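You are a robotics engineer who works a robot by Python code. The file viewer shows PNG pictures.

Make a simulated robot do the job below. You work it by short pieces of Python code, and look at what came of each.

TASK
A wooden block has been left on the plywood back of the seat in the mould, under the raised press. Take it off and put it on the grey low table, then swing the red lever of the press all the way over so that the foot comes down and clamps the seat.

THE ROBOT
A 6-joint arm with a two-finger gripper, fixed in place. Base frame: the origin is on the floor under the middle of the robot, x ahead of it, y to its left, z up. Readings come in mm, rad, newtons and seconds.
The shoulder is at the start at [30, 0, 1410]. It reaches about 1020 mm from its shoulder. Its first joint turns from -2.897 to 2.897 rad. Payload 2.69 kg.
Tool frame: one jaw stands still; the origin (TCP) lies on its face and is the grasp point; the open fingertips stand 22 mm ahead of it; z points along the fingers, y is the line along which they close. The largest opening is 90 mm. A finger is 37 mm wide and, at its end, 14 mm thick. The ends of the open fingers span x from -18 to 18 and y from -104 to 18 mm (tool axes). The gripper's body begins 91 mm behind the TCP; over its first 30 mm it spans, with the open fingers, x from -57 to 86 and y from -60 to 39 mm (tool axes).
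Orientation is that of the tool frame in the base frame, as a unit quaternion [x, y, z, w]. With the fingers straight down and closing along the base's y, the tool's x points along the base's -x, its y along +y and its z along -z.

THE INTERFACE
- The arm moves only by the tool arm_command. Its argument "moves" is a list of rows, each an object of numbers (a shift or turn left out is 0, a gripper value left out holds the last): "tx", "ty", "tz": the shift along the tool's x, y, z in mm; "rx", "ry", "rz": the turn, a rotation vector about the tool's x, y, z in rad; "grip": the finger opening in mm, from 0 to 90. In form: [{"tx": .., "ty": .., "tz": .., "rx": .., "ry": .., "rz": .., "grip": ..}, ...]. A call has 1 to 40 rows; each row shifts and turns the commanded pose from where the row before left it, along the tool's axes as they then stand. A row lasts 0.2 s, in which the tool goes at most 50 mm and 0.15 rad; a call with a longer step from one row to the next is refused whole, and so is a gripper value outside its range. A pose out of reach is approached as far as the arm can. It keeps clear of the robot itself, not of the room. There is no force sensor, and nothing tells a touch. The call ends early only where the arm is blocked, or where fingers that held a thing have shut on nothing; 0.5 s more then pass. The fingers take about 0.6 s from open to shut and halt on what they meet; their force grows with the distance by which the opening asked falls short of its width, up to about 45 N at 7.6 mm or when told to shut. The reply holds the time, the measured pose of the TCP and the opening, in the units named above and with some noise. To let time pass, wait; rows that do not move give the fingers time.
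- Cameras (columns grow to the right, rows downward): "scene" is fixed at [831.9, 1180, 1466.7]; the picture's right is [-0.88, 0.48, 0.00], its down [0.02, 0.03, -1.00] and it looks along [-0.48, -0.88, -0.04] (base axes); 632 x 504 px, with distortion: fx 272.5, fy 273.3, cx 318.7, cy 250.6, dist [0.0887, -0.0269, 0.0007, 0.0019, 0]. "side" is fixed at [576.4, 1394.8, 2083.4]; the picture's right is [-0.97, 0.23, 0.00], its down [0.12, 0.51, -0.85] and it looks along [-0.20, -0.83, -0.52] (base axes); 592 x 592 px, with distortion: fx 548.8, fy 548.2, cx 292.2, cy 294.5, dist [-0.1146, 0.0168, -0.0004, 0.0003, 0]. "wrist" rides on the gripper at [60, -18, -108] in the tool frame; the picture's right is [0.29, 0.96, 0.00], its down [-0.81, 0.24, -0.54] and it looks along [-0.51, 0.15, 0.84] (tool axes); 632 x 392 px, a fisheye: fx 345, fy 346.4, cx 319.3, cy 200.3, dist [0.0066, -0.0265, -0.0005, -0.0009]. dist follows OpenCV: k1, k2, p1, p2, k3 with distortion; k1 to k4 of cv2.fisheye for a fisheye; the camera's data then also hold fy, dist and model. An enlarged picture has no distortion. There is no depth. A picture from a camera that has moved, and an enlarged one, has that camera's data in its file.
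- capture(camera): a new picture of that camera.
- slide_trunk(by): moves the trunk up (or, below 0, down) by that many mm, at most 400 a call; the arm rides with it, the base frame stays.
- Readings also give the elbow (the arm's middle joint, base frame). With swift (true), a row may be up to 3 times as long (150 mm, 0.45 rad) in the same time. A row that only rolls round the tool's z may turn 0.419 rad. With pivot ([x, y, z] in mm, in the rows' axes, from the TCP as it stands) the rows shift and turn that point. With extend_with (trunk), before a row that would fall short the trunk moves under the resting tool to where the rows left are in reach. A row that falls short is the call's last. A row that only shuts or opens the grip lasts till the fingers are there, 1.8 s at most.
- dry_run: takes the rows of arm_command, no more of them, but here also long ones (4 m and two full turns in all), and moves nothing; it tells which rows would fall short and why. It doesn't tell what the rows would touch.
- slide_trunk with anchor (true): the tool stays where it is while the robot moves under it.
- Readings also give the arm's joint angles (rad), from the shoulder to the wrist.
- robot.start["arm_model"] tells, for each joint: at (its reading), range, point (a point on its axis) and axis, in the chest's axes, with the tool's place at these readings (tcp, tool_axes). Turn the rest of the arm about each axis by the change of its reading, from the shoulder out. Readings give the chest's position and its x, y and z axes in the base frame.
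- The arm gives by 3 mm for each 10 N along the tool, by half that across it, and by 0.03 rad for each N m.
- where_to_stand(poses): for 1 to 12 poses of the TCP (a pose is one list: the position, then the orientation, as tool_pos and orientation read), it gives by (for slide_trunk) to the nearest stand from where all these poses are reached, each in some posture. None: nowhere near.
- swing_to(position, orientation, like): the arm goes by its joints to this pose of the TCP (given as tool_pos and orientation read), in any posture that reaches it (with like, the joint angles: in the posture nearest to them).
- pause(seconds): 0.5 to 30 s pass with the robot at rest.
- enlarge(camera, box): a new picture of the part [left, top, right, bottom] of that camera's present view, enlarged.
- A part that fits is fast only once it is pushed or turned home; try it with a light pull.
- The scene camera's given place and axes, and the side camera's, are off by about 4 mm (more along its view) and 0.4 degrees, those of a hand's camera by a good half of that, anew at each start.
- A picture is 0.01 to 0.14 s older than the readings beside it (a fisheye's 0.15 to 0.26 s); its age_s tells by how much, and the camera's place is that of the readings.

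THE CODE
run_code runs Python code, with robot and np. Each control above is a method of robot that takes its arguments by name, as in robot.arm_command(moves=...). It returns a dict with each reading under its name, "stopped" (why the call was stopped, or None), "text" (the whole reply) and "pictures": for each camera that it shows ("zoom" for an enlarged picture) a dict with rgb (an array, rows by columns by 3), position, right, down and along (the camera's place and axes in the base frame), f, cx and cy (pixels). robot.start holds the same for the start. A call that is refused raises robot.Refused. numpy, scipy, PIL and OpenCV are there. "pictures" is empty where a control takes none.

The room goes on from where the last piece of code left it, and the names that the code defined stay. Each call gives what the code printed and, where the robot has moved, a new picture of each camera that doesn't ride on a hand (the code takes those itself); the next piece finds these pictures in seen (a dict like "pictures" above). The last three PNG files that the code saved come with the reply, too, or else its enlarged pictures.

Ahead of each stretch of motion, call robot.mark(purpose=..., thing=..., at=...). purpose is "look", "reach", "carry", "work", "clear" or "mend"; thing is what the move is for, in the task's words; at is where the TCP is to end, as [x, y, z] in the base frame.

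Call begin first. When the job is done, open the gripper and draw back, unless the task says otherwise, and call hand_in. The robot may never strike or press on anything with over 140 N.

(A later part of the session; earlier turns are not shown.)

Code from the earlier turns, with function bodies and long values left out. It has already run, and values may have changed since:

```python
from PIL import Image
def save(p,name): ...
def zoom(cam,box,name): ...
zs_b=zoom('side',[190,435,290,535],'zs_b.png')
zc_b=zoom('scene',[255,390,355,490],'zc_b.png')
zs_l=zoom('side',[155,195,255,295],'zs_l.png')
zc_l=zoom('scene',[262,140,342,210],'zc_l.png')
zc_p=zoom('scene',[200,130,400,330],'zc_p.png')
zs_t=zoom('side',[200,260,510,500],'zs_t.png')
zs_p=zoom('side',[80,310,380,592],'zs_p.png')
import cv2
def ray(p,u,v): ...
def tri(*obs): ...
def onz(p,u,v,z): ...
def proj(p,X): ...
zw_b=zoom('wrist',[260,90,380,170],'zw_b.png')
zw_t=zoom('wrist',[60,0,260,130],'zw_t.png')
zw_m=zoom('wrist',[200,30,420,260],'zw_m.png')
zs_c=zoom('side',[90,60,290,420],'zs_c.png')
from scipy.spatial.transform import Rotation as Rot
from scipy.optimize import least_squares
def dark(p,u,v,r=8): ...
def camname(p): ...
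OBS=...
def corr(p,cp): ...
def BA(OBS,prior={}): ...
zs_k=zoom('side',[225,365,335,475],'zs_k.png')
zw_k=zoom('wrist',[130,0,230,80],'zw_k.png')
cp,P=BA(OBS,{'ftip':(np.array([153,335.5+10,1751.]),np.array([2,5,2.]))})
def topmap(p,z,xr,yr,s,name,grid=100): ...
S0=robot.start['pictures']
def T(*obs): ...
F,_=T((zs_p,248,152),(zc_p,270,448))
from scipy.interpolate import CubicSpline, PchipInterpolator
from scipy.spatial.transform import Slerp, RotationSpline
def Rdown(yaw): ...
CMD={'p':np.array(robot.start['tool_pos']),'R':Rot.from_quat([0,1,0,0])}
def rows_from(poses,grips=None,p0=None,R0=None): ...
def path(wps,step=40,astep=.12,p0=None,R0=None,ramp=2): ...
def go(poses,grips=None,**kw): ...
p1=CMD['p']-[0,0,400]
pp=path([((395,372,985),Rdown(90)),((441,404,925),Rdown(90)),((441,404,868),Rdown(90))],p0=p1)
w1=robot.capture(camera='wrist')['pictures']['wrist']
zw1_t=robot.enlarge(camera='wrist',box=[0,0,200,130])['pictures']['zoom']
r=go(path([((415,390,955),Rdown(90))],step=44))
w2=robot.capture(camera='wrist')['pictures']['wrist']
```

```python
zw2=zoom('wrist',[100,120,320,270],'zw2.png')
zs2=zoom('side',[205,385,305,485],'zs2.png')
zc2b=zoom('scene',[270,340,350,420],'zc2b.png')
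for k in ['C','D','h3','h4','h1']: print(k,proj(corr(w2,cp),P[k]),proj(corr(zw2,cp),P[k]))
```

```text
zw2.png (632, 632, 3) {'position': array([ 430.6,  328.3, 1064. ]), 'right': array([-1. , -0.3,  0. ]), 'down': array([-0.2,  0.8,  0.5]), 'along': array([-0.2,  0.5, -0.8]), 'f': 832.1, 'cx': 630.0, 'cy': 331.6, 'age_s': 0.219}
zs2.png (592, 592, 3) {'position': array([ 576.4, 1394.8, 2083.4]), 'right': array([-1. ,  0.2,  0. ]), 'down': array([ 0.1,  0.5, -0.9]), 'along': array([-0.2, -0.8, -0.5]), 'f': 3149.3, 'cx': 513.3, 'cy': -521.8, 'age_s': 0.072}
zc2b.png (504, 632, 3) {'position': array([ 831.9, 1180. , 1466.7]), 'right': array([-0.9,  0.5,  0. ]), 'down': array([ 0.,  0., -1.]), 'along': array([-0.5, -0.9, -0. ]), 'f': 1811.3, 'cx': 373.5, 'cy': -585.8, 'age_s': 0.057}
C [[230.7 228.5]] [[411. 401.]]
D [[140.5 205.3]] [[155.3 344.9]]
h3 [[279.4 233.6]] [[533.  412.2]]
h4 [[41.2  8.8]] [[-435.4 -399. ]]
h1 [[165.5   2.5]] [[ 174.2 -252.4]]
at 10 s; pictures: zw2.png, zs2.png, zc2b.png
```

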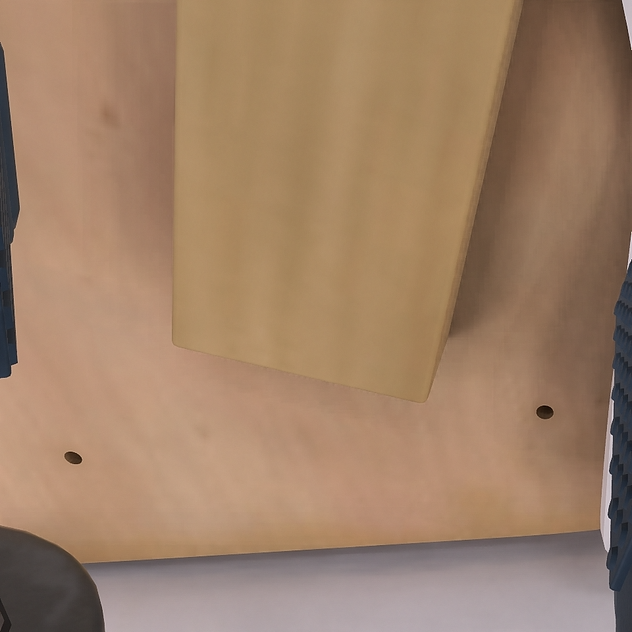

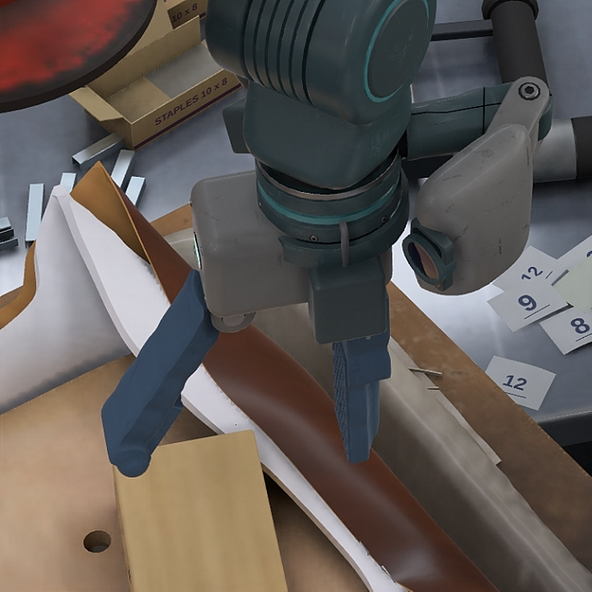

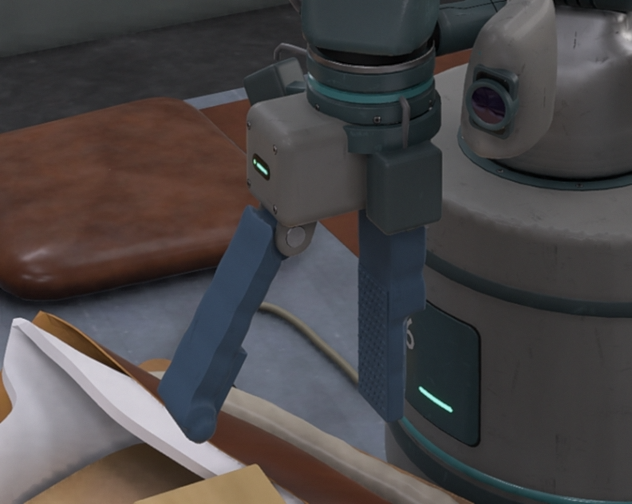

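```python
OBS['C'].append((zw2,427,402));OBS['D'].append((zw2,172,345))
OBS['h3'].append(dark(zw2,545,412,13));OBS['h4'].append(dark(w2,45,8,5))
OBS['ftip2']=[(zs2,358,460),(zc2b,394,420)]
PR={'ftip':(np.array([153,335.5+10,1751.]),np.array([2,5,2.])),'ftip2':(np.array([413-5,387.5+17,934.]),np.array([3,5,3.]))}
cp,P=BA(OBS,PR)
for k in OBS:
    print(k,[ (proj(corr(p,cp),P[k])[0]-[u,v]).round(1).tolist() for p,u,v in OBS[k]])
print('moving tip',T((zs2,132,473),(zc2b,201,439)))
print('pivot',T((zs2,232,319),(zc2b,295,237)))
print('housing',T((zs2,428,262),(zc2b,489,101)))
for z in (872,876): print(onz(zw2,427,402,z),onz(zw2,172,345,z),onz(zw2,177,2,z),onz(zw2,519,2,z))
```

```text
cost 18.07185895069114
[[-2.8  1.1  7.1]
 [ 1.4  0.4 -1.8]
 [-0.5 -0.6 -2.8]] [[-0.04, -0.23, -0.18], [-0.06, 0.19, -0.05], [0.03, 0.11, -0.03]]
A [512.6 323.6 875.3] [1.  1.3 1.9]
B [443.4 324.3 875.9] [1.2 2.6 2.8]
C [444.1 481.6 874.2] [0.9 1.  1.6]
D [513.8 482.  874.8] [0.9 1.  1.6]
Db [513.4 483.  842.8] [1.1 2.1 2.6]
Cb [444.3 480.8 839.8] [1.1 2.1 2.6]
h1 [525.5 344.5 841.4] [0.9 1.6 2.1]
h3 [407.  501.7 840.5] [0.8 0.9 1.6]
h0 [497.8 285.8 841. ] [0.9 1.1 1.8]
h4 [643.8 355.2 841.4] [1.  1.1 1.8]
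tip [493.5 112.4 869.8] [1.6 2.1 2.8]
boxc [ 523.6  558.2 1633.2] [1.4 2.2 1.4]
boxcb [ 522.9  557.6 1586.1] [1.3 2.1 1.4]
hs [ 494.8  481.  1658.8] [1.5 2.3 1.4]
tc [-716.3  -88.5  361.7] [13.1 13.  13.3]
tb [-710.9 -676.   362.1] [16.7 23.5 17.4]
ftip [ 153.   345.8 1751.3] [1.7 3.3 1.6]
flap [ 305.9 -500.5  364.8] [2.1 3.9 5.9]
sbox [ 330.7 -473.7  396.2] [2.  3.7 5.7]
ftip2 [405.6 403.5 932.1] [1.  1.8 1.8]
A [[-0.3, 0.0], [1.0, 0.2], [-0.5, 0.3]]
B [[-0.1, -0.1], [0.2, 0.1]]
C [[0.8, -0.2], [0.8, -0.1], [-0.8, -0.4]]
D [[0.4, 0.1], [0.1, -0.0], [-0.2, -0.1]]
Db [[0.4, 0.4], [-0.6, -0.3]]
Cb [[0.3, 0.4], [-0.5, -0.3]]
h1 [[-0.2, -0.2], [0.3, 0.2]]
h3 [[0.2, 0.0], [-0.5, 0.0], [0.1, -0.1], [0.1, 0.1]]
h0 [[-0.3, -0.2], [0.3, -0.3]]
h4 [[0.1, -0.0], [0.4, 0.2], [-0.2, 0.3], [0.1, -0.0]]
tip [[-0.1, -0.3], [-0.7, -0.2], [0.5, -0.5]]
boxc [[0.1, 0.1], [-0.2, -0.1]]
boxcb [[-0.4, -0.2], [0.5, 0.2]]
hs [[0.3, 0.1], [-0.3, -0.2]]
tc [[-0.1, -0.1], [0.1, 0.1]]
tb [[-0.4, -0.4], [0.6, 0.3]]
ftip [[0.8, 0.7], [-1.3, -0.3]]
flap [[-2.3, -1.1], [1.7, -1.9]]
sbox [[3.3, 1.6], [-2.4, 2.7]]
ftip2 [[-0.0, 0.9], [-0.4, -0.9]]
moving tip (array([509.4, 404.6, 952.8]), [0.3, 0.3])
pivot (array([ 459.7,  402.5, 1036.5]), [0.2, 0.2])
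housing (array([ 382.5,  455.7, 1106.9]), [1.0, 1.0])
[443.2 483.8 872. ] [513.5 484.5 872. ] [513.4 391.3 872. ] [442.2 369.7 872. ]
[443.  480.6 876. ] [511.8 481.2 876. ] [511.7 390.  876. ] [442.  368.8 876. ]
at 10 s; pictures: none, as the robot has not moved
```

```python
robot.mark(purpose='reach',thing='wooden block',at=[441,403,867])
r=go(path([((437,403,912),Rdown(90)),((441.5,404,867),Rdown(90))],step=25))
w3=robot.capture(camera='wrist')['pictures']['wrist'];save(w3,'w3.png')
assert r['stopped'] is None and abs(r['tool_pos'][2]-867)<3
r=go([(CMD['p'],CMD['R'])],[0]);GR=r
w4=robot.capture(camera='wrist')['pictures']['wrist'];save(w4,'w4.png')
zc4=zoom('scene',[255,390,355,490],'zc4.png')
```

```text
clock: 11.4
tool_pos: [439.4, 400.6, 868.3]
orientation: [0.709, -0.705, -0.001, 0.004]
gripper_width: 90.3
joint angles: [-0.773, 0.602, 0.0, 1.679, 0.002, 0.862, -0.801]
elbow: [218.4, 182.5, 1321.8]
joints allow a turn about the tool's z of: [3.665, -2.094]
trunk travel left (down, up): [-79.0, 461.0]
chest position: [2.4, 2.1, 1011.7]
chest axes: [[1.0, 0.0, -0.0024], [0.0, 1.0, -0.0019], [0.0024, 0.0019, 1.0]]
stopped None cmd [441.5 404.  867. ]
clock: 12.6
tool_pos: [439.8, 401.0, 868.8]
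orientation: [0.708, -0.707, 0.0, 0.0]
gripper_width: 74.3
joint angles: [-0.773, 0.599, 0.0, 1.682, 0.003, 0.855, -0.799]
elbow: [218.5, 182.5, 1323.6]
joints allow a turn about the tool's z of: [3.665, -2.094]
trunk travel left (down, up): [-79.0, 461.0]
chest position: [2.4, 2.1, 1011.7]
chest axes: [[1.0, 0.0, -0.0023], [0.0, 1.0, -0.0019], [0.0023, 0.0019, 1.0]]
stopped None cmd [441.5 404.  867. ]
zc4.png (504, 632, 3) {'position': array([ 831.9, 1180. , 1466.7]), 'right': array([-0.9,  0.5,  0. ]), 'down': array([ 0.,  0., -1.]), 'along': array([-0.5, -0.9, -0. ]), 'f': 1500.2, 'cx': 390.2, 'cy': -746.8, 'age_s': 0.087}
at 13 s; pictures: scene, side, w3.png, w4.png, zc4.png
```

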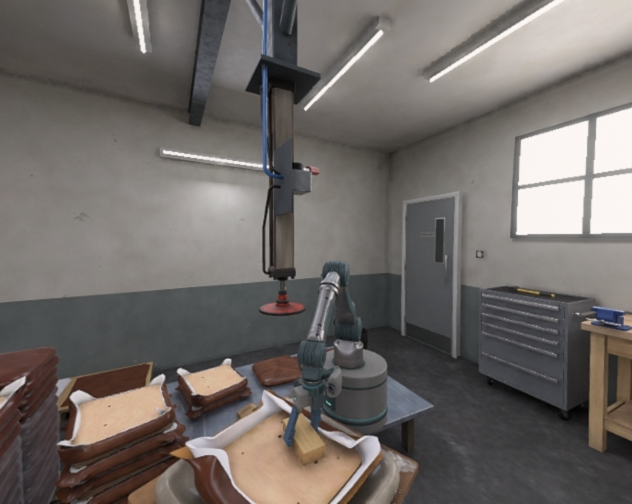

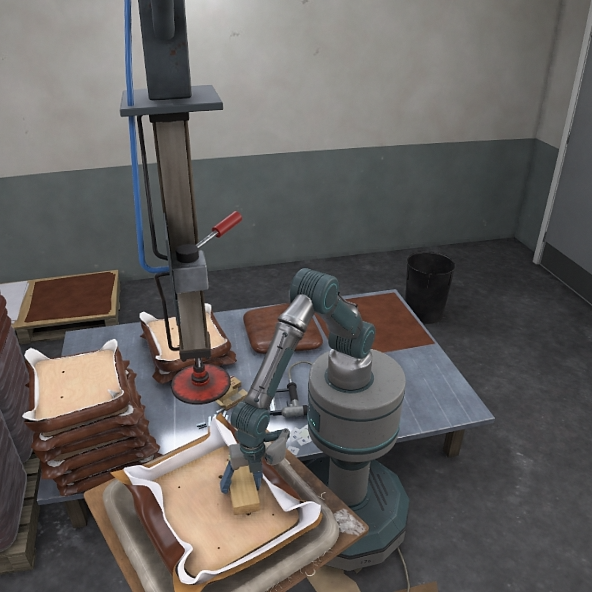

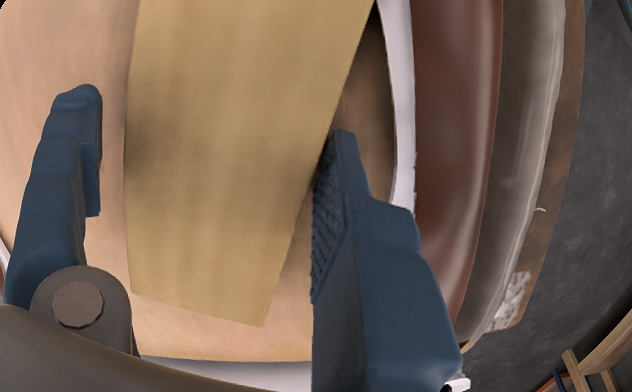

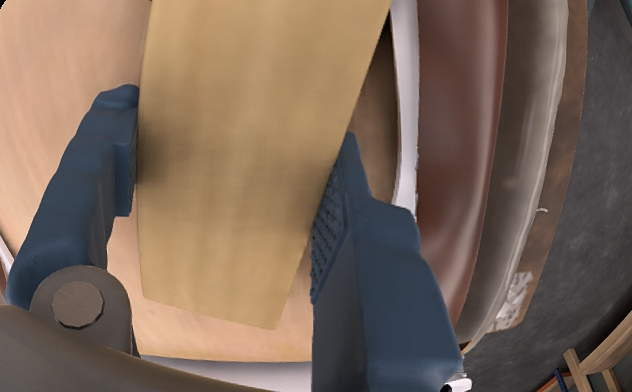

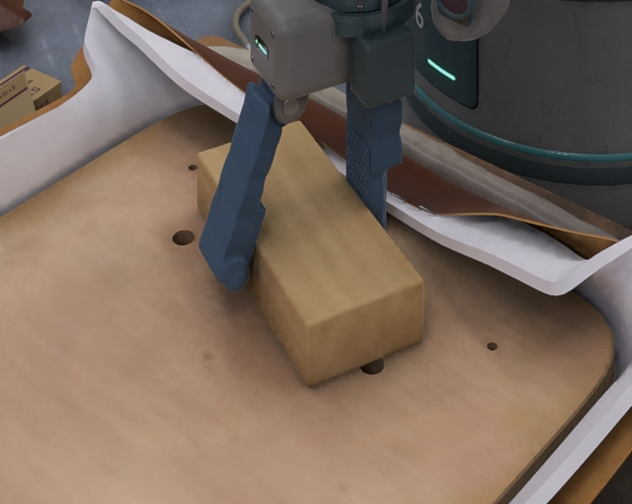

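```python
print('stack top corner',T((zs_p,115,206),(zw_t,402,566)))
print('white tip',T((zs2,60,186),(zc_b,97,3)))
carry=path([((438,398,945),Rdown(90)),((490,230,960),Rdown(65)),((555,0,925),Rdown(35)),((575,-150,720),Rdown(13)),((576,-168,470),Rdown(10))],step=44)
print(len(carry),max(np.linalg.norm([x['tx'],x['ty'],x['tz']]) for x in rows_from(carry)))
print(np.array([c[0] for c in carry]))
print(robot.dry_run(moves=rows_from(carry+[(np.array([576,-168,385.]),Rdown(10))]))['text'])
```

```text
stack top corner (array([ 801.8, -203.1,  650.7]), [1.8, 1.8])
white tip (array([516.7, 144.5, 885.4]), [0.2, 0.2])
25 55.56475742272785
[[ 439.9  403.7  886. ]
 [ 438.3  401.9  921.6]
 [ 438.3  396.2  946.5]
 [ 445.9  369.5  952.7]
 [ 460.7  323.2  957. ]
 [ 477.6  270.3  959.4]
 [ 491.9  223.7  960. ]
 [ 505.1  180.5  958.1]
 [ 518.9  135.9  953.7]
 [ 532.2   91.9  947.2]
 [ 543.8   50.3  938.8]
 [ 552.6   13.1  929.1]
 [ 558.2  -19.6  915.9]
 [ 563.1  -52.7  890.6]
 [ 567.4  -84.6  855.7]
 [ 571.  -112.8  814.9]
 [ 573.5 -134.8  771.6]
 [ 574.9 -148.3  729.7]
 [ 575.2 -154.   690.2]
 [ 575.5 -158.7  649.3]
 [ 575.7 -162.6  606.7]
 [ 575.9 -165.5  562.5]
 [ 576.  -167.4  517. ]
 [ 576.  -167.9  485.8]
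 [ 576.  -168.   470. ]]
every row is in reach
at 13 s; pictures: scene, side
```

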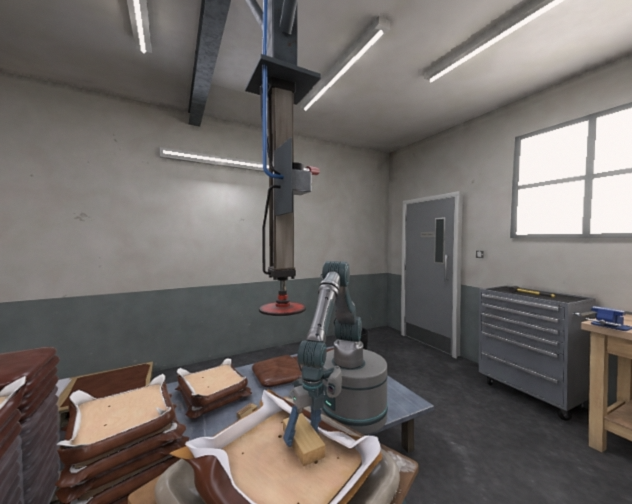

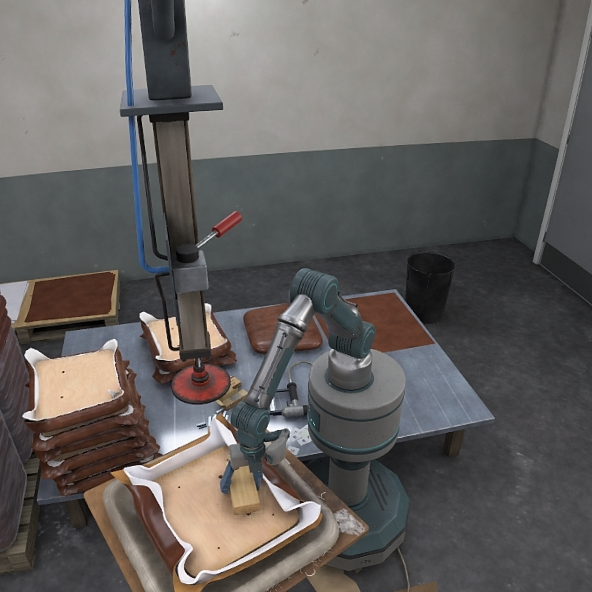

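```python
carry=path([((438,398,945),Rdown(90)),((490,230,960),Rdown(65)),((555,0,925),Rdown(35)),((575,-150,720),Rdown(13)),((576,-168,440),Rdown(10))],step=38)
assert max(np.linalg.norm([x['tx'],x['ty'],x['tz']]) for x in rows_from(carry))<50
robot.mark(purpose='carry',thing='wooden block',at=[576,-168,391])
r=go(carry)
w5=robot.capture(camera='wrist')['pictures']['wrist'];save(w5,'w5.png')
```

```text
clock: 20.1
tool_pos: [573.9, -169.0, 438.7]
orientation: [-0.086, 0.996, 0.002, -0.001]
gripper_width: 74.3
joint angles: [0.302, 1.452, 0.0, 1.356, 0.009, 0.332, -0.483]
elbow: [419.6, -121.0, 1019.8]
joints allow a turn about the tool's z of: [3.491, -2.443]
trunk travel left (down, up): [-79.0, 461.0]
chest position: [4.4, -1.8, 1010.2]
chest axes: [[1.0, 0.0, -0.0039], [0.0, 1.0, 0.0012], [0.0039, -0.0012, 1.0]]
stopped None cmd [ 576. -168.  440.]
at 20 s; pictures: scene, side, w5.png
```

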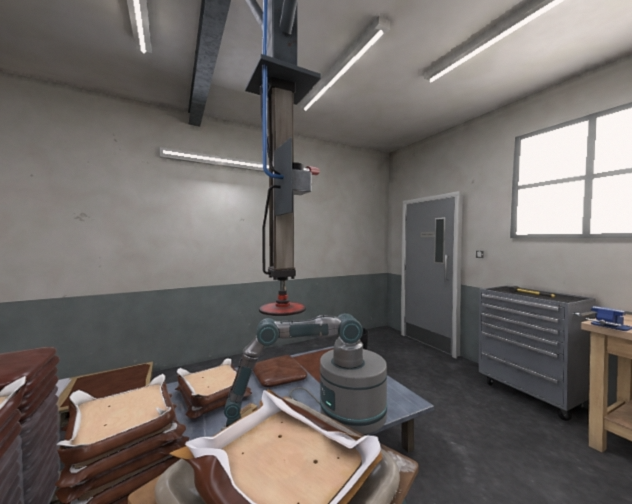

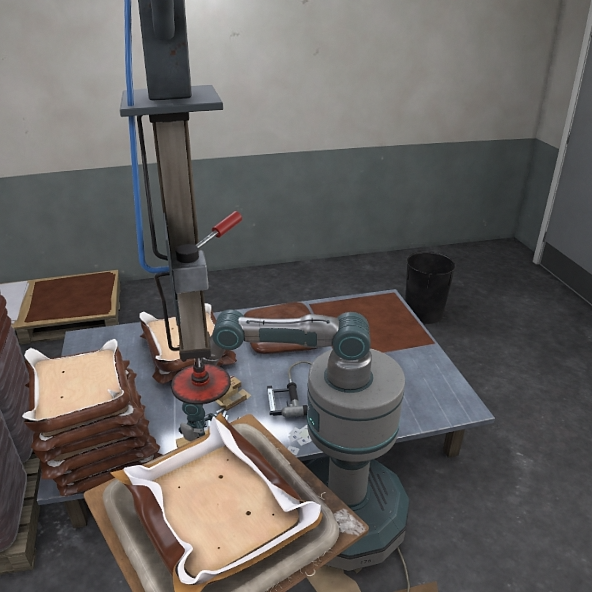

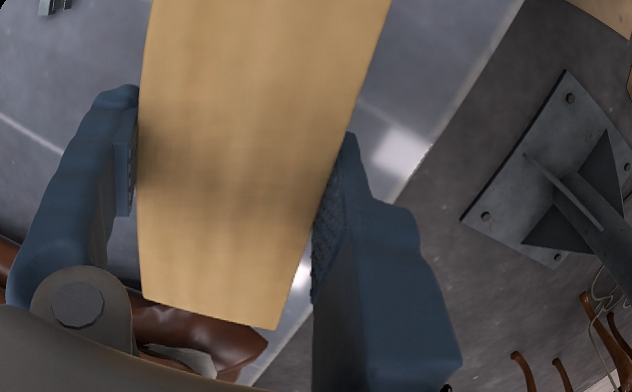

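```python
zw5=zoom('wrist',[15,0,95,40],'zw5.png')
for z in (350,355,360,365,370,375):
    a,b=[onz(corr(zw_t,cp),*q,z) for q in [(228,393),(502,484)]]
    out=[]
    for q in [(2,117),(55,146)]:
        c=onz(corr(w5,cp),*q,z);out.append(round(float(np.cross((b-a)/np.linalg.norm(b-a),c-a)[2]),1))
    e=[onz(corr(w5,cp),*q,z)[1].round(1) for q in [(523,0),(430,148),(395,200)]]
    e2=[onz(corr(zw_k,cp),*q,z)[1].round(1) for q in [(547,190),(503,630)]]
    print(z,out,e,e2)
print(T((w5,40,13),(zw_k,221,529)))
save(zw1_t,'zw1_t.png')
```

```text
zw5.png (632, 632, 3) {'position': array([ 516.6, -196.7,  546.7]), 'right': array([-0.4,  0.9,  0. ]), 'down': array([0.8, 0.4, 0.5]), 'along': array([ 0.5,  0.2, -0.8]), 'f': 834.6, 'cx': 1336.9, 'cy': 1005.0, 'age_s': 0.206}
350 [0.2, 2.2] [np.float64(-94.0), np.float64(-94.1), np.float64(-93.3)] [np.float64(-101.4), np.float64(-100.1)]
355 [2.4, 4.3] [np.float64(-96.7), np.float64(-96.7), np.float64(-95.9)] [np.float64(-100.0), np.float64(-98.8)]
360 [4.7, 6.5] [np.float64(-99.3), np.float64(-99.3), np.float64(-98.6)] [np.float64(-98.7), np.float64(-97.4)]
365 [6.9, 8.7] [np.float64(-101.9), np.float64(-101.9), np.float64(-101.2)] [np.float64(-97.3), np.float64(-96.1)]
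370 [9.1, 10.9] [np.float64(-104.5), np.float64(-104.5), np.float64(-103.8)] [np.float64(-95.9), np.float64(-94.7)]
375 [11.4, 13.1] [np.float64(-107.1), np.float64(-107.1), np.float64(-106.5)] [np.float64(-94.6), np.float64(-93.4)]
(array([ 575.2, -372.8,  361.6]), [1.3, 1.3])
at 20 s; pictures: zw5.png, zw1_t.png
```

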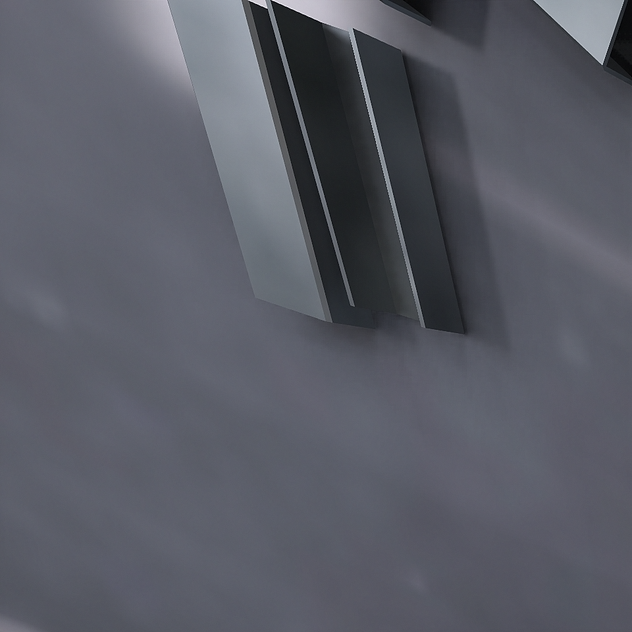

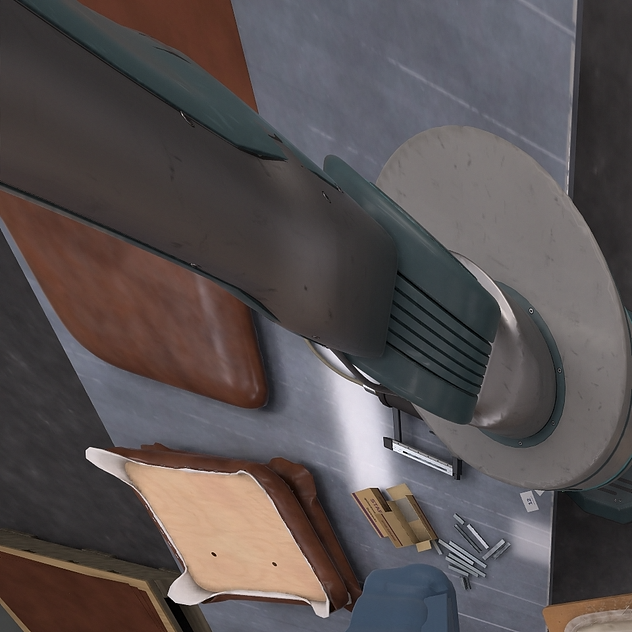

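```python
im=cv2.resize(np.ascontiguousarray(zw_k['rgb'][475:545,195:265]),None,fx=9,fy=9,interpolation=cv2.INTER_CUBIC);Image.fromarray(im).save('c1.png')
OBS['st1']=[(zw5,255,298),(zw_k,220.5,529.5)]
OBS['st2']=[(zw5,465,334),(zw_k,246,526)]
OBS['st3']=[(zw5,402,50),(zw_k,240,487)]
OBS['st4']=[(zw5,603,65),(zw_k,243,483)]
cp,P=BA(OBS,PR)
for k in ['st1','st2','st3','st4','flap','sbox']:
    print(k,[ (proj(corr(p,cp),P[k])[0]-[u,v]).round(1).tolist() for p,u,v in OBS[k]])
```

```text
cost 95.93963753110471
[[-3.3  1.   3.4]
 [ 0.5 -0.1 -4.5]
 [-6.5  1.8 -1. ]] [[-0.18, -0.21, -0.22], [-0.23, 0.19, -0.03], [0.01, 0.62, 0.05]]
A [515.1 328.4 873.7] [0.8 1.  1.8]
B [445.8 328.9 874.1] [1.1 2.5 2.7]
C [446.8 486.4 872.9] [0.8 0.7 1.6]
D [516.5 486.6 873.4] [0.8 0.8 1.6]
Db [515.9 487.8 841.5] [1.  2.  2.6]
Cb [446.7 485.6 838.4] [1.1 2.  2.6]
h1 [527.9 349.3 839.7] [0.8 1.5 2. ]
h3 [409.4 506.5 839.1] [0.7 0.6 1.6]
h0 [500.3 290.8 839.5] [0.7 0.8 1.8]
h4 [646.3 360.4 840.1] [0.8 0.9 1.8]
tip [496.1 117.4 867.9] [1.5 1.9 2.8]
boxc [ 525.2  560.1 1632.1] [1.4 2.1 1.4]
boxcb [ 524.5  559.6 1584.9] [1.3 2.1 1.4]
hs [ 496.3  482.8 1657.5] [1.5 2.3 1.4]
tc [-712.8  -81.3  358.9] [13.  12.8 13.3]
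tb [-707.  -667.9  358.3] [16.6 23.3 17.4]
ftip [ 153.5  346.6 1750. ] [1.7 3.3 1.5]
flap [ 309.3 -488.   366.3] [1.7 3.5 5.8]
sbox [ 333.9 -461.6  397.5] [1.6 3.4 5.5]
ftip2 [407.8 407.7 930.2] [1.  1.7 1.8]
st1 [ 571.5 -349.3  389.9] [1.3 3.6 4.4]
st2 [ 565.4 -331.2  378.7] [1.5 4.2 6.2]
st3 [ 534.6 -341.9  373.3] [0.8 3.2 4.7]
st4 [ 524.2 -340.2  337.7] [0.8 3.2 5.5]
st1 [[0.1, -0.2], [-0.5, 1.7]]
st2 [[0.2, -0.4], [-1.0, 2.4]]
st3 [[0.6, -0.5], [-3.6, 4.2]]
st4 [[-2.2, 1.1], [11.8, -8.2]]
flap [[-2.0, -0.9], [1.4, -1.6]]
sbox [[3.6, 1.7], [-2.6, 3.1]]
at 20 s; pictures: c1.png
```

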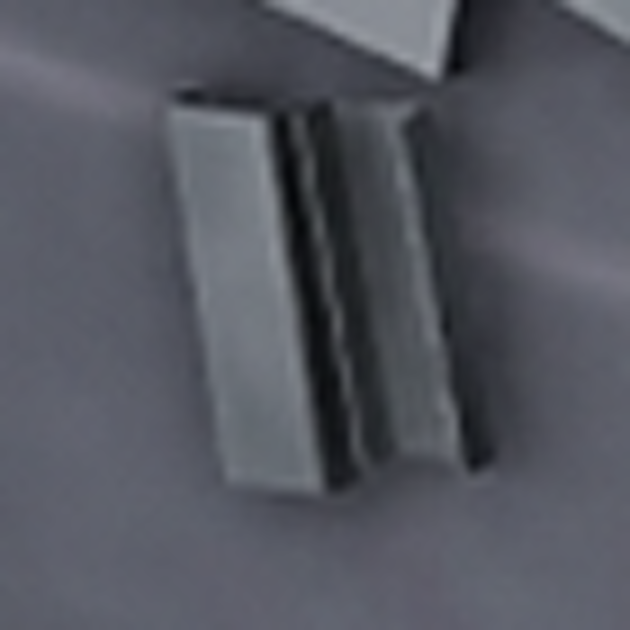

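```python
for k in ['st1','st2','st3','st4']: OBS.pop(k)
import io,contextlib
with contextlib.redirect_stdout(io.StringIO()): cp,P=BA(OBS,PR)
ze=zoom('wrist',[380,0,540,200],'ze.png')
zs_e=zoom('side',[25,440,125,540],'zs_e.png')
for z in (350,355,360,365,370):
    f=lambda p,qs:[onz(corr(p,cp),*q,z)[:2].round(1).tolist() for q in qs]
    print(z,f(w5,[(523,0),(395,200)]),f(zw_k,[(547,190),(503,630)]),f(zs_k,[(390,492),(560,457)]),f(zs_t,[(557,367)]),f(zw1_t,[(551,500),(549,600)]))
```

```text
ze.png (632, 632, 3) {'position': array([ 516.6, -196.7,  546.7]), 'right': array([-0.4,  0.9,  0. ]), 'down': array([0.8, 0.4, 0.5]), 'along': array([ 0.5,  0.2, -0.8]), 'f': 793.4, 'cx': -104.7, 'cy': 632.6, 'age_s': 0.206}
zs_e.png (592, 592, 3) {'position': array([ 576.4, 1394.8, 2083.4]), 'right': array([-1. ,  0.2,  0. ]), 'down': array([ 0.1,  0.5, -0.9]), 'along': array([-0.2, -0.8, -0.5]), 'f': 2912.9, 'cx': 1497.2, 'cy': -787.1, 'age_s': 0.06}
350 [[442.5, -94.0], [603.9, -93.3]] [[201.4, -101.4], [598.2, -100.1]] [[184.5, -102.1], [46.5, -105.2]] [[-725.0, -98.1]] [[229.5, -104.0], [530.9, -94.9]]
355 [[444.3, -96.7], [601.6, -95.9]] [[201.0, -100.0], [596.5, -98.8]] [[185.6, -97.8], [48.0, -100.9]] [[-721.2, -93.7]] [[228.9, -102.1], [529.0, -93.0]]
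360 [[446.1, -99.3], [599.4, -98.6]] [[200.7, -98.7], [594.9, -97.4]] [[186.8, -93.5], [49.5, -96.6]] [[-717.5, -89.4]] [[228.3, -100.2], [527.0, -91.2]]
365 [[448.0, -101.9], [597.2, -101.2]] [[200.3, -97.3], [593.2, -96.1]] [[187.9, -89.2], [51.1, -92.2]] [[-713.7, -85.1]] [[227.7, -98.4], [525.1, -89.4]]
370 [[449.8, -104.5], [594.9, -103.8]] [[200.0, -95.9], [591.6, -94.7]] [[189.0, -84.9], [52.6, -87.9]] [[-710.0, -80.8]] [[227.0, -96.5], [523.1, -87.6]]
at 20 s; pictures: ze.png, zs_e.png
```

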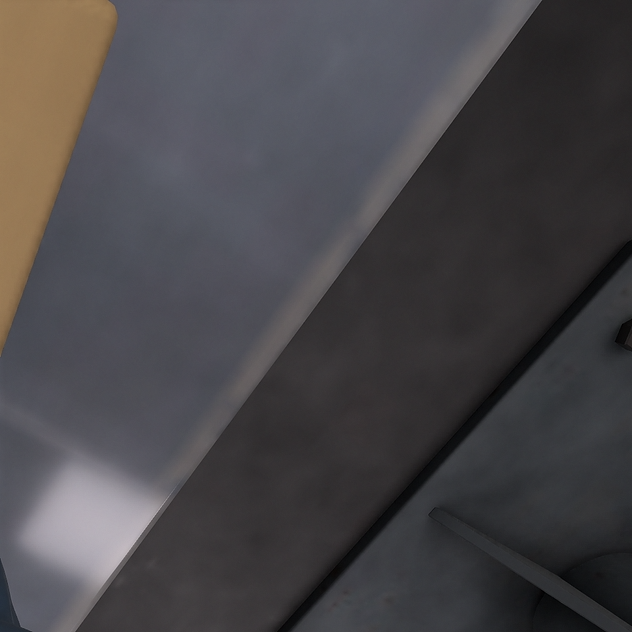

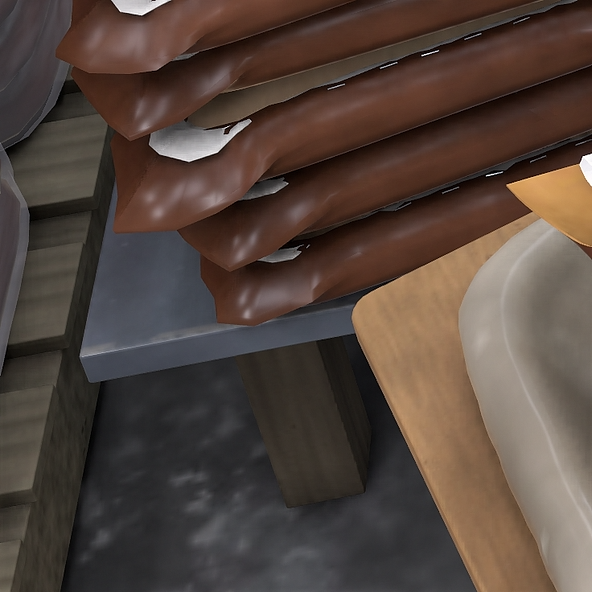

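```python
robot.mark(purpose='carry',thing='wooden block',at=[576,-168,383])
r=go([(np.array([576,-168,z],float),Rdown(10)) for z in (428,410,397,390,386,383)])
w6=robot.capture(camera='wrist')['pictures']['wrist'];save(w6,'w6.png')
ze6=zoom('wrist',[380,0,600,240],'ze6.png')
```

```text
clock: 21.8
tool_pos: [575.0, -169.2, 384.7]
orientation: [-0.087, 0.996, 0.001, 0.0]
gripper_width: 73.6
joint angles: [0.302, 1.588, 0.0, 1.211, 0.007, 0.339, -0.482]
elbow: [416.0, -119.7, 964.5]
joints allow a turn about the tool's z of: [3.491, -2.443]
trunk travel left (down, up): [-79.0, 461.0]
chest position: [4.3, -1.7, 1010.3]
chest axes: [[1.0, 0.0, -0.0038], [0.0, 1.0, 0.0011], [0.0038, -0.0011, 1.0]]
stopped None cmd [ 576. -168.  383.]
ze6.png (632, 632, 3) {'position': array([ 517.2, -198. ,  493.2]), 'right': array([-0.4,  0.9,  0. ]), 'down': array([0.8, 0.4, 0.5]), 'along': array([ 0.5,  0.2, -0.8]), 'f': 547.0, 'cx': -97.9, 'cy': 533.6, 'age_s': 0.201}
at 22 s; pictures: scene, side, w6.png, ze6.png
```

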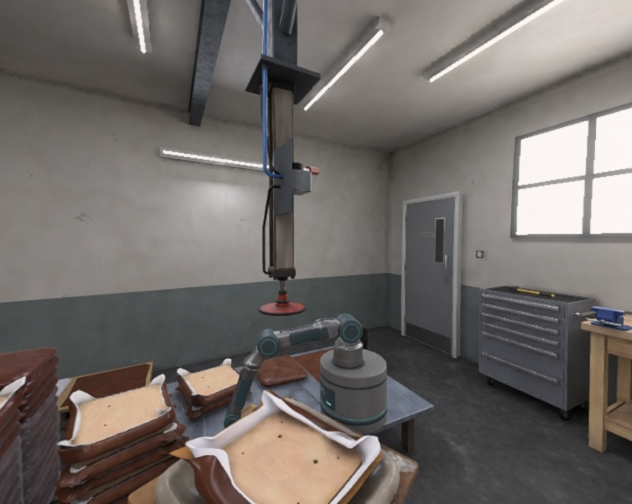

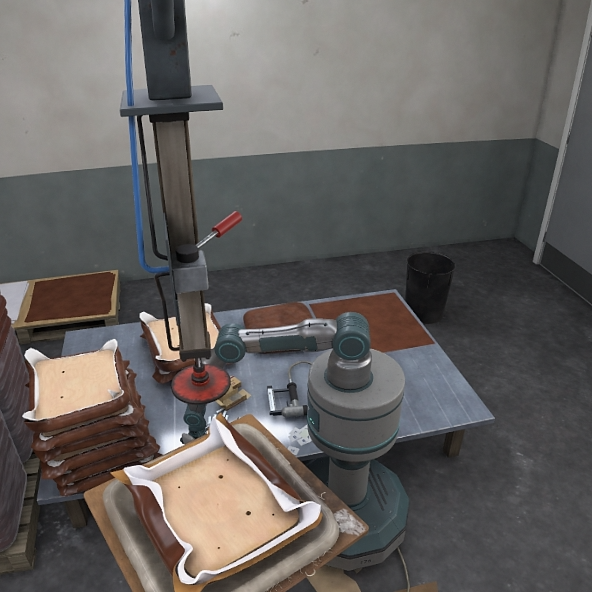

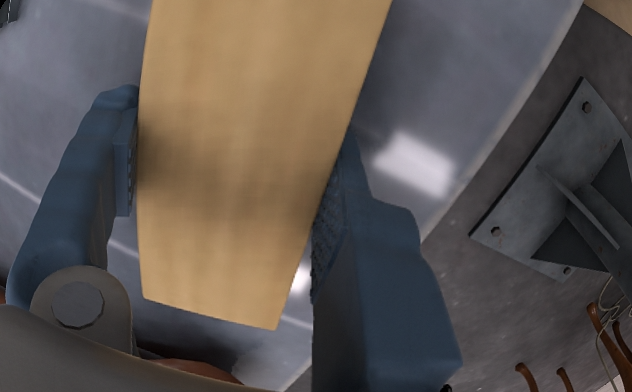

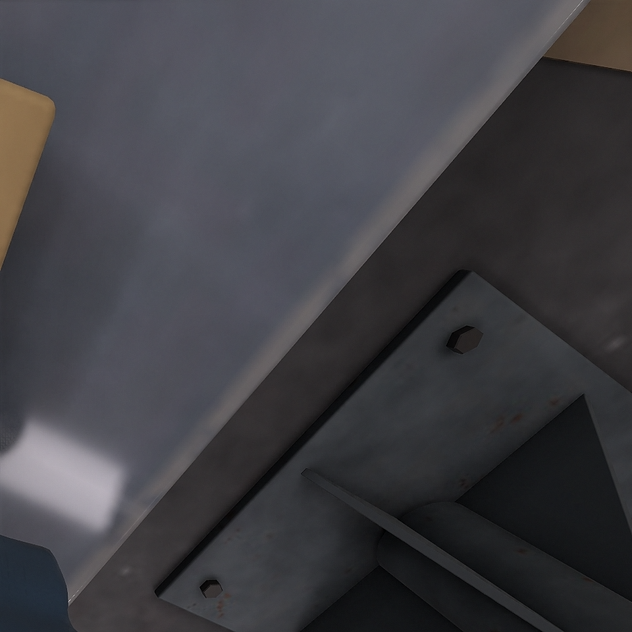

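```python
for z in (345,350,355,360,365):
    f=lambda p,qs:[onz(corr(p,cp),*q,z)[:2].round(1).tolist() for q in qs]
    print(z,f(ze,[(541,0),(77,631)]),f(ze6,[(589,0),(71,603)]))
zs_l2=zoom('side',[160,195,255,290],'zs_l2.png')
zc_l2=zoom('scene',[285,153,327,187],'zc_l2.png')
```

```text
345 [[436.3, -90.4], [605.2, -89.5]] [[425.1, -90.0], [599.9, -89.6]]
350 [[438.2, -93.0], [603.0, -92.2]] [[428.2, -93.7], [597.1, -93.2]]
355 [[440.2, -95.7], [600.7, -94.9]] [[431.2, -97.3], [594.3, -96.9]]
360 [[442.1, -98.3], [598.5, -97.5]] [[434.2, -100.9], [591.5, -100.5]]
365 [[444.0, -100.9], [596.3, -100.2]] [[437.2, -104.6], [588.7, -104.2]]
zs_l2.png (592, 592, 3) {'position': array([ 576.4, 1394.8, 2083.4]), 'right': array([-1. ,  0.2,  0. ]), 'down': array([ 0.1,  0.5, -0.9]), 'along': array([-0.2, -0.8, -0.5]), 'f': 3367.9, 'cx': 820.0, 'cy': 618.4, 'age_s': 0.088}
zc_l2.png (504, 632, 3) {'position': array([ 831.9, 1180. , 1466.7]), 'right': array([-0.9,  0.5,  0. ]), 'down': array([ 0.,  0., -1.]), 'along': array([-0.5, -0.9, -0. ]), 'f': 4126.4, 'cx': 507.6, 'cy': 1459.1, 'age_s': 0.073}
at 22 s; pictures: zs_l2.png, zc_l2.png
```

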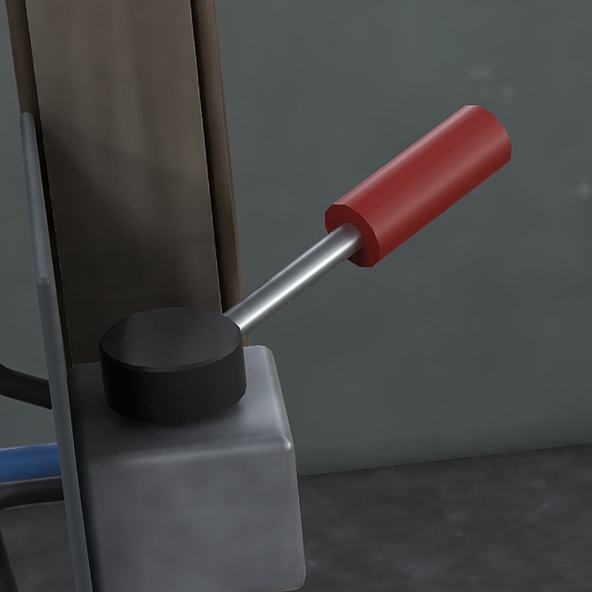

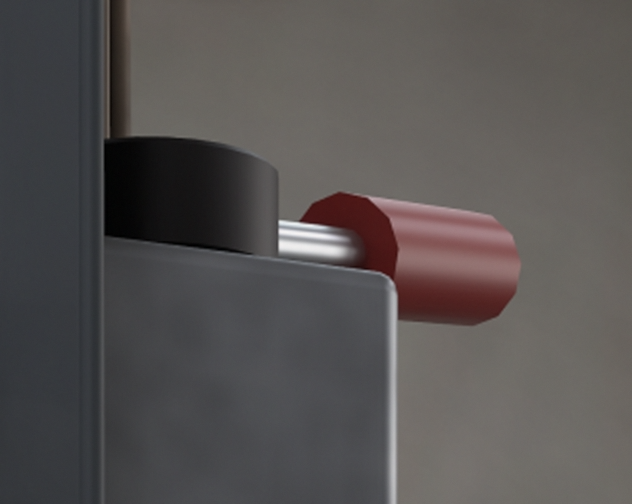

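```python
zw6=zoom('wrist',[0,0,60,45],'zw6.png')
for z in (345,350,355,360,365):
    f=lambda p,qs:[onz(corr(p,cp),*q,z)[:2].round(1).tolist() for q in qs]
    print(z,f(zw5,[(465,334)]),proj(corr(zw6,cp),onz(corr(zw5,cp),465,334,z)),f(w5,[(2,117),(55,146)]),f(w6,[(2,177),(36,200)]),f(w5,[(523,0),(395,200)]),f(w6,[(584,0),(421,241)]))
for p in (w5,zw5,ze,w6,ze6,zw6): print(p['position'],p['along'].tolist())
```

```text
zw6.png (632, 632, 3) {'position': array([ 517.2, -198. ,  493.2]), 'right': array([-0.4,  0.9,  0. ]), 'down': array([0.8, 0.4, 0.5]), 'along': array([ 0.5,  0.2, -0.8]), 'f': 416.4, 'cx': 892.9, 'cy': 892.9, 'age_s': 0.201}
345 [[569.7, -355.8]] [[296.5 532.3]] [[677.6, -421.6], [679.2, -348.9]] [[685.3, -367.4], [687.6, -329.0]] [[440.6, -91.4], [606.1, -90.7]] [[432.4, -89.8], [599.2, -91.0]]
350 [[568.4, -352.0]] [[290.7 531.4]] [[673.6, -416.2], [675.1, -345.2]] [[679.6, -361.8], [681.9, -324.7]] [[442.5, -94.0], [603.9, -93.3]] [[435.2, -93.5], [596.4, -94.6]]
355 [[567.0, -348.1]] [[284.4 530.4]] [[669.6, -410.7], [671.1, -341.5]] [[674.0, -356.2], [676.2, -320.4]] [[444.3, -96.7], [601.6, -95.9]] [[437.9, -97.1], [593.6, -98.2]]
360 [[565.7, -344.2]] [[277.7 529.3]] [[665.7, -405.2], [667.1, -337.8]] [[668.3, -350.6], [670.5, -316.1]] [[446.1, -99.3], [599.4, -98.6]] [[440.7, -100.8], [590.9, -101.8]]
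365 [[564.3, -340.4]] [[270.4 528.1]] [[661.7, -399.7], [663.1, -334.1]] [[662.7, -345.1], [664.8, -311.7]] [[448.0, -101.9], [597.2, -101.2]] [[443.5, -104.4], [588.1, -105.4]]
[ 516.6 -196.7  546.7] [0.4791, 0.2441, -0.8431]
[ 516.6 -196.7  546.7] [0.4791, 0.2441, -0.8431]
[ 516.6 -196.7  546.7] [0.4791, 0.2441, -0.8431]
[ 517.2 -198.   493.2] [0.4797, 0.2412, -0.8436]
[ 517.2 -198.   493.2] [0.4797, 0.2412, -0.8436]
[ 517.2 -198.   493.2] [0.4797, 0.2412, -0.8436]
at 22 s; pictures: zw6.png
```

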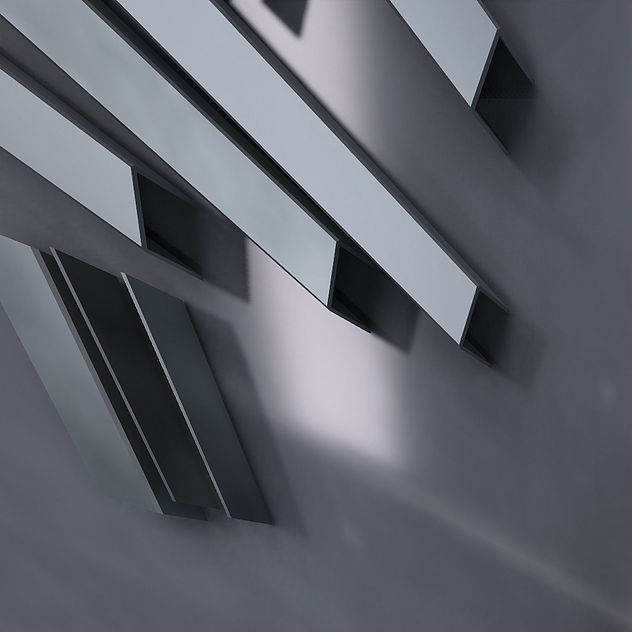

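```python
H,e=T((zs_l2,171,339),(zc_l2,162,166));print('hub',H,e)
HS,e=T((zs_l2,353,235),(zc_l2,348,255));print('hs',HS,e)
HE,e=T((zs_l2,488,132),(zc_l2,479,268));print('he',HE,e)
for q in (HS,HE): print(np.linalg.norm((q-H)[:2]),np.degrees(np.arctan2(*(q-H)[1::-1])))
print('handle dir',np.degrees(np.arctan2(*(HE-HS)[1::-1])),np.degrees(np.arcsin((HE-HS)[2]/np.linalg.norm(HE-HS))),np.linalg.norm(HE-HS))
s=corr(zs_l2,cp)
print('box',[onz(s,*q,1633.5) for q in [(291,444),(88,462),(272,346),(70,366)]])
print('plate top',T((zs_l,55,108),(zc_p,251,51)),T((zs_l,71,266),(zc_p,294,18)))
print('plate bottom',T((zs_c,281,437),(zc_p,297,206)))
print('top plate',T((S0['side'],222,103),(S0['scene'],320,72)),T((S0['side'],121,110),(S0['scene'],262,55)))
print('diam',np.hypot(374-334,266-204)/3367.9*((HS-s['position'])@s['along']))
AM=robot.start['arm_model'];q0=np.array(AM['at']);PT=np.array(AM['point']);AX=np.array(AM['axis']);RG=np.array(AM['range'])
def fk(q,chest):
    R=np.eye(3);t=np.zeros(3);pts=[]
    for i in range(7):
        pts.append(R@PT[i]+t+chest)
        if i==2: continue
        Ri=Rot.from_rotvec(AX[i]/np.linalg.norm(AX[i])*(q[i]-q0[i])).as_matrix()
        t=R@(PT[i]-Ri@PT[i])+t;R=R@Ri
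    return R@np.array(AM['tcp'])+t+chest,Rot.from_matrix(R@np.array(AM['tool_axes']).T),np.array(pts)
print(fk(r['joint angles'],np.array(r['chest position']))[0])
IDX=[0,1,3,4,5,6]
def ik(p,R,chest,qi):
    def full(x): q=np.zeros(7);q[IDX]=x;return q
    def f(x):
        a,b,_=fk(full(x),chest);return np.r_[a-p,300*(b.inv()*R).as_rotvec()]
    s=least_squares(f,np.clip(np.array(qi)[IDX],RG[IDX,0]+1e-3,RG[IDX,1]-1e-3),bounds=(RG[IDX,0],RG[IDX,1]))
    return full(s.x),np.linalg.norm(s.fun)
```

```text
hub [ 552.1  528.9 1654.6] [0.2, 0.2]
hs [ 494.1  479.9 1657.8] [0.4, 0.4]
he [ 446.8  441.3 1669.6] [0.8, 0.8]
75.88775939555394 -139.7589505675214
136.92974768323938 -140.20115328770737
handle dir -140.7508596351759 10.947867857616343 62.178685896794626
box [array([ 523.1,  559.6, 1633.5]), array([ 578.7,  557.1, 1633.5]), array([ 522.2,  498. , 1633.5]), array([ 580.6,  497.3, 1633.5])]
plate top (array([ 584.5,  465.1, 1699.8]), [0.7, 0.7]) (array([ 583.7,  576.9, 1698.9]), [0.5, 0.5])
plate bottom (array([ 582.7,  577.5, 1530.1]), [2.2, 2.2])
top plate (array([ 476.4,  517.2, 1897.5]), [1.5, 1.5]) (array([ 629.9,  512. , 1894.9]), [0.6, 0.6])
diam 21.875589922710482
[ 576.8 -171.1  387.4]
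at 22 s; pictures: none, as the robot has not moved
```

```python
INC=np.radians(11.5)
def lever_pose(th,alpha=55,phi=45,rr=110,back=0,side=0,deep=0):
    th=np.radians(th);a=np.radians(alpha);ph=np.radians(phi)
    rad=np.array([np.cos(th),np.sin(th),0]);t=np.array([np.sin(th),-np.cos(th),0]);up=np.array([0,0,1.])
    ax=rad*np.cos(INC)+up*np.sin(INC);u2=-rad*np.sin(INC)+up*np.cos(INC)
    c=np.r_[H[:2],0]+rad*rr+up*(ZH+(rr-107)*np.tan(INC))
    z=-np.cos(a)*ax+np.sin(a)*(np.cos(ph)*t+np.sin(ph)*u2);y=-np.sin(ph)*t+np.cos(ph)*u2;x=np.cross(y,z)
    return c+y*(11+side)+z*(deep-back),Rot.from_matrix(np.stack([x,y,z],1))
ZH=1663.8
BOX={'col':([513,390,1300],[593,470,1900]),'valve':([522,497,1585],[583,561,1634]),'hub':([532,509,1634],[572,549,1655]),'plate':([581,465,1528],[586,578,1700]),'top':([474,342,1878],[632,518,1900]),'foot':([485,362,1255],[621,498,1280])}
def grid(lo,hi,n=5): return np.stack(np.meshgrid(*[np.linspace(a,b,n) for a,b in zip(lo,hi)]),-1).reshape(-1,3)
def toolpts(op): return np.vstack([grid([-19,0,-91],[19,25,22]),grid([-19,-max(op+18,62),-91],[19,-op,22]),grid([-57,-62,-150],[86,39,-91]),grid([-60,-50,-290],[115,130,-125])])
def clear(p,R,op,extra=None):
    W=R.apply(toolpts(op))+p
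    return {k:int(np.linalg.norm(np.maximum(0,np.maximum(np.array(lo)-W,W-np.array(hi))),axis=1).min()) for k,(lo,hi) in BOX.items()}
chest=np.array([2,2,1410.])
for alpha,phi in [(40,0),(55,45),(60,35),(65,45)]:
    print(alpha,phi);q=np.array([-.5,.4,0,1.7,1,-1.2,1.0])
    for th in (220,200,180,160,140,125,110):
        p,R=lever_pose(th,alpha,phi);q,e=ik(p,R,chest,q);print(' ',th,np.round(q,2).tolist(),round(e,1),clear(p,R,25))
```

```text
40 0
  220 [-0.52, 0.14, 0.0, 1.79, -1.47, -0.88, 2.93] 0.0 {'col': 20, 'valve': 42, 'hub': 53, 'plate': 85, 'top': 58, 'foot': 328}
  200 [-0.76, 0.04, 0.0, 1.91, -0.95, -0.37, 2.57] 0.0 {'col': 45, 'valve': 50, 'hub': 56, 'plate': 98, 'top': 64, 'foot': 329}
  180 [-0.98, 0.1, 0.0, 1.7, -1.25, 0.23, 3.0] 49.1 {'col': 68, 'valve': 55, 'hub': 60, 'plate': 103, 'top': 87, 'foot': 330}
  160 [-1.14, 0.32, 0.0, 1.37, -1.21, 0.78, 3.0] 68.7 {'col': 89, 'valve': 50, 'hub': 56, 'plate': 98, 'top': 114, 'foot': 334}
  140 [-1.24, 0.75, 0.0, 0.71, -1.29, 1.33, 3.0] 57.1 {'col': 107, 'valve': 42, 'hub': 53, 'plate': 86, 'top': 126, 'foot': 340}
  125 [-1.24, 1.04, 0.0, 0.27, -1.4, 1.55, 3.0] 7.0 {'col': 119, 'valve': 42, 'hub': 53, 'plate': 72, 'top': 132, 'foot': 345}
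  110 [-1.22, 1.13, 0.0, 0.15, -1.47, 1.66, 3.0] 52.9 {'col': 128, 'valve': 48, 'hub': 56, 'plate': 57, 'top': 145, 'foot': 348}
55 45
  220 [-0.54, 0.33, 0.0, 1.96, -0.76, -1.44, 2.87] 0.0 {'col': 6, 'valve': 48, 'hub': 54, 'plate': 74, 'top': 137, 'foot': 233}
  200 [-0.76, 0.25, 0.0, 2.08, -0.28, -1.26, 2.48] 0.0 {'col': 29, 'valve': 57, 'hub': 57, 'plate': 93, 'top': 159, 'foot': 243}
  180 [-0.99, 0.29, 0.0, 2.02, 0.27, -1.24, 2.03] 0.0 {'col': 53, 'valve': 56, 'hub': 61, 'plate': 105, 'top': 170, 'foot': 272}
  160 [-1.15, 0.44, 0.0, 1.78, 0.71, -1.35, 1.63] 0.0 {'col': 76, 'valve': 47, 'hub': 57, 'plate': 100, 'top': 174, 'foot': 279}
  140 [-1.21, 0.67, 0.0, 1.4, 0.99, -1.5, 1.28] 0.0 {'col': 97, 'valve': 45, 'hub': 54, 'plate': 80, 'top': 183, 'foot': 288}
  125 [-1.22, 0.89, 0.0, 0.97, 1.09, -1.61, 0.99] 0.0 {'col': 111, 'valve': 49, 'hub': 54, 'plate': 65, 'top': 192, 'foot': 298}
  110 [-1.19, 1.28, 0.0, 0.2, 1.09, -1.62, 0.54] 14.9 {'col': 123, 'valve': 55, 'hub': 57, 'plate': 51, 'top': 199, 'foot': 309}
60 35
  220 [-0.49, 0.36, 0.0, 1.86, -0.96, -1.47, 2.87] 0.0 {'col': 4, 'valve': 49, 'hub': 55, 'plate': 79, 'top': 123, 'foot': 253}
  200 [-0.68, 0.24, 0.0, 2.04, -0.54, -1.22, 2.52] 0.0 {'col': 26, 'valve': 57, 'hub': 59, 'plate': 96, 'top': 141, 'foot': 252}
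  180 [-0.91, 0.25, 0.0, 2.04, 0.04, -1.11, 2.06] 0.0 {'col': 59, 'valve': 56, 'hub': 62, 'plate': 105, 'top': 170, 'foot': 273}
  160 [-1.1, 0.36, 0.0, 1.86, 0.57, -1.18, 1.6] 0.0 {'col': 81, 'valve': 48, 'hub': 58, 'plate': 102, 'top': 176, 'foot': 285}
  140 [-1.2, 0.57, 0.0, 1.52, 0.94, -1.34, 1.22] 0.0 {'col': 101, 'valve': 46, 'hub': 55, 'plate': 83, 'top': 186, 'foot': 292}
  125 [-1.21, 0.77, 0.0, 1.17, 1.1, -1.47, 0.95] 0.0 {'col': 114, 'valve': 50, 'hub': 55, 'plate': 68, 'top': 194, 'foot': 300}
  110 [-1.2, 1.08, 0.0, 0.56, 1.17, -1.57, 0.59] 0.0 {'col': 126, 'valve': 55, 'hub': 58, 'plate': 53, 'top': 200, 'foot': 309}
65 45
  220 [-0.52, 0.43, 0.0, 1.87, -0.82, -1.62, 2.87] 0.0 {'col': 0, 'valve': 52, 'hub': 56, 'plate': 77, 'top': 157, 'foot': 204}
  200 [-0.7, 0.33, 0.0, 2.03, -0.43, -1.45, 2.53] 0.0 {'col': 21, 'valve': 60, 'hub': 59, 'plate': 95, 'top': 169, 'foot': 204}
  180 [-0.91, 0.34, 0.0, 2.02, 0.04, -1.36, 2.14] 0.0 {'col': 56, 'valve': 57, 'hub': 63, 'plate': 106, 'top': 170, 'foot': 231}
  160 [-1.08, 0.45, 0.0, 1.84, 0.47, -1.39, 1.75] 0.0 {'col': 79, 'valve': 49, 'hub': 58, 'plate': 100, 'top': 175, 'foot': 258}
  140 [-1.17, 0.63, 0.0, 1.52, 0.79, -1.49, 1.39] 0.0 {'col': 100, 'valve': 48, 'hub': 56, 'plate': 80, 'top': 184, 'foot': 267}
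  125 [-1.19, 0.82, 0.0, 1.18, 0.93, -1.57, 1.11] 0.0 {'col': 114, 'valve': 53, 'hub': 56, 'plate': 66, 'top': 193, 'foot': 276}
  110 [-1.18, 1.09, 0.0, 0.63, 1.0, -1.62, 0.75] 0.0 {'col': 125, 'valve': 58, 'hub': 59, 'plate': 52, 'top': 200, 'foot': 287}
at 22 s; pictures: none, as the robot has not moved
```

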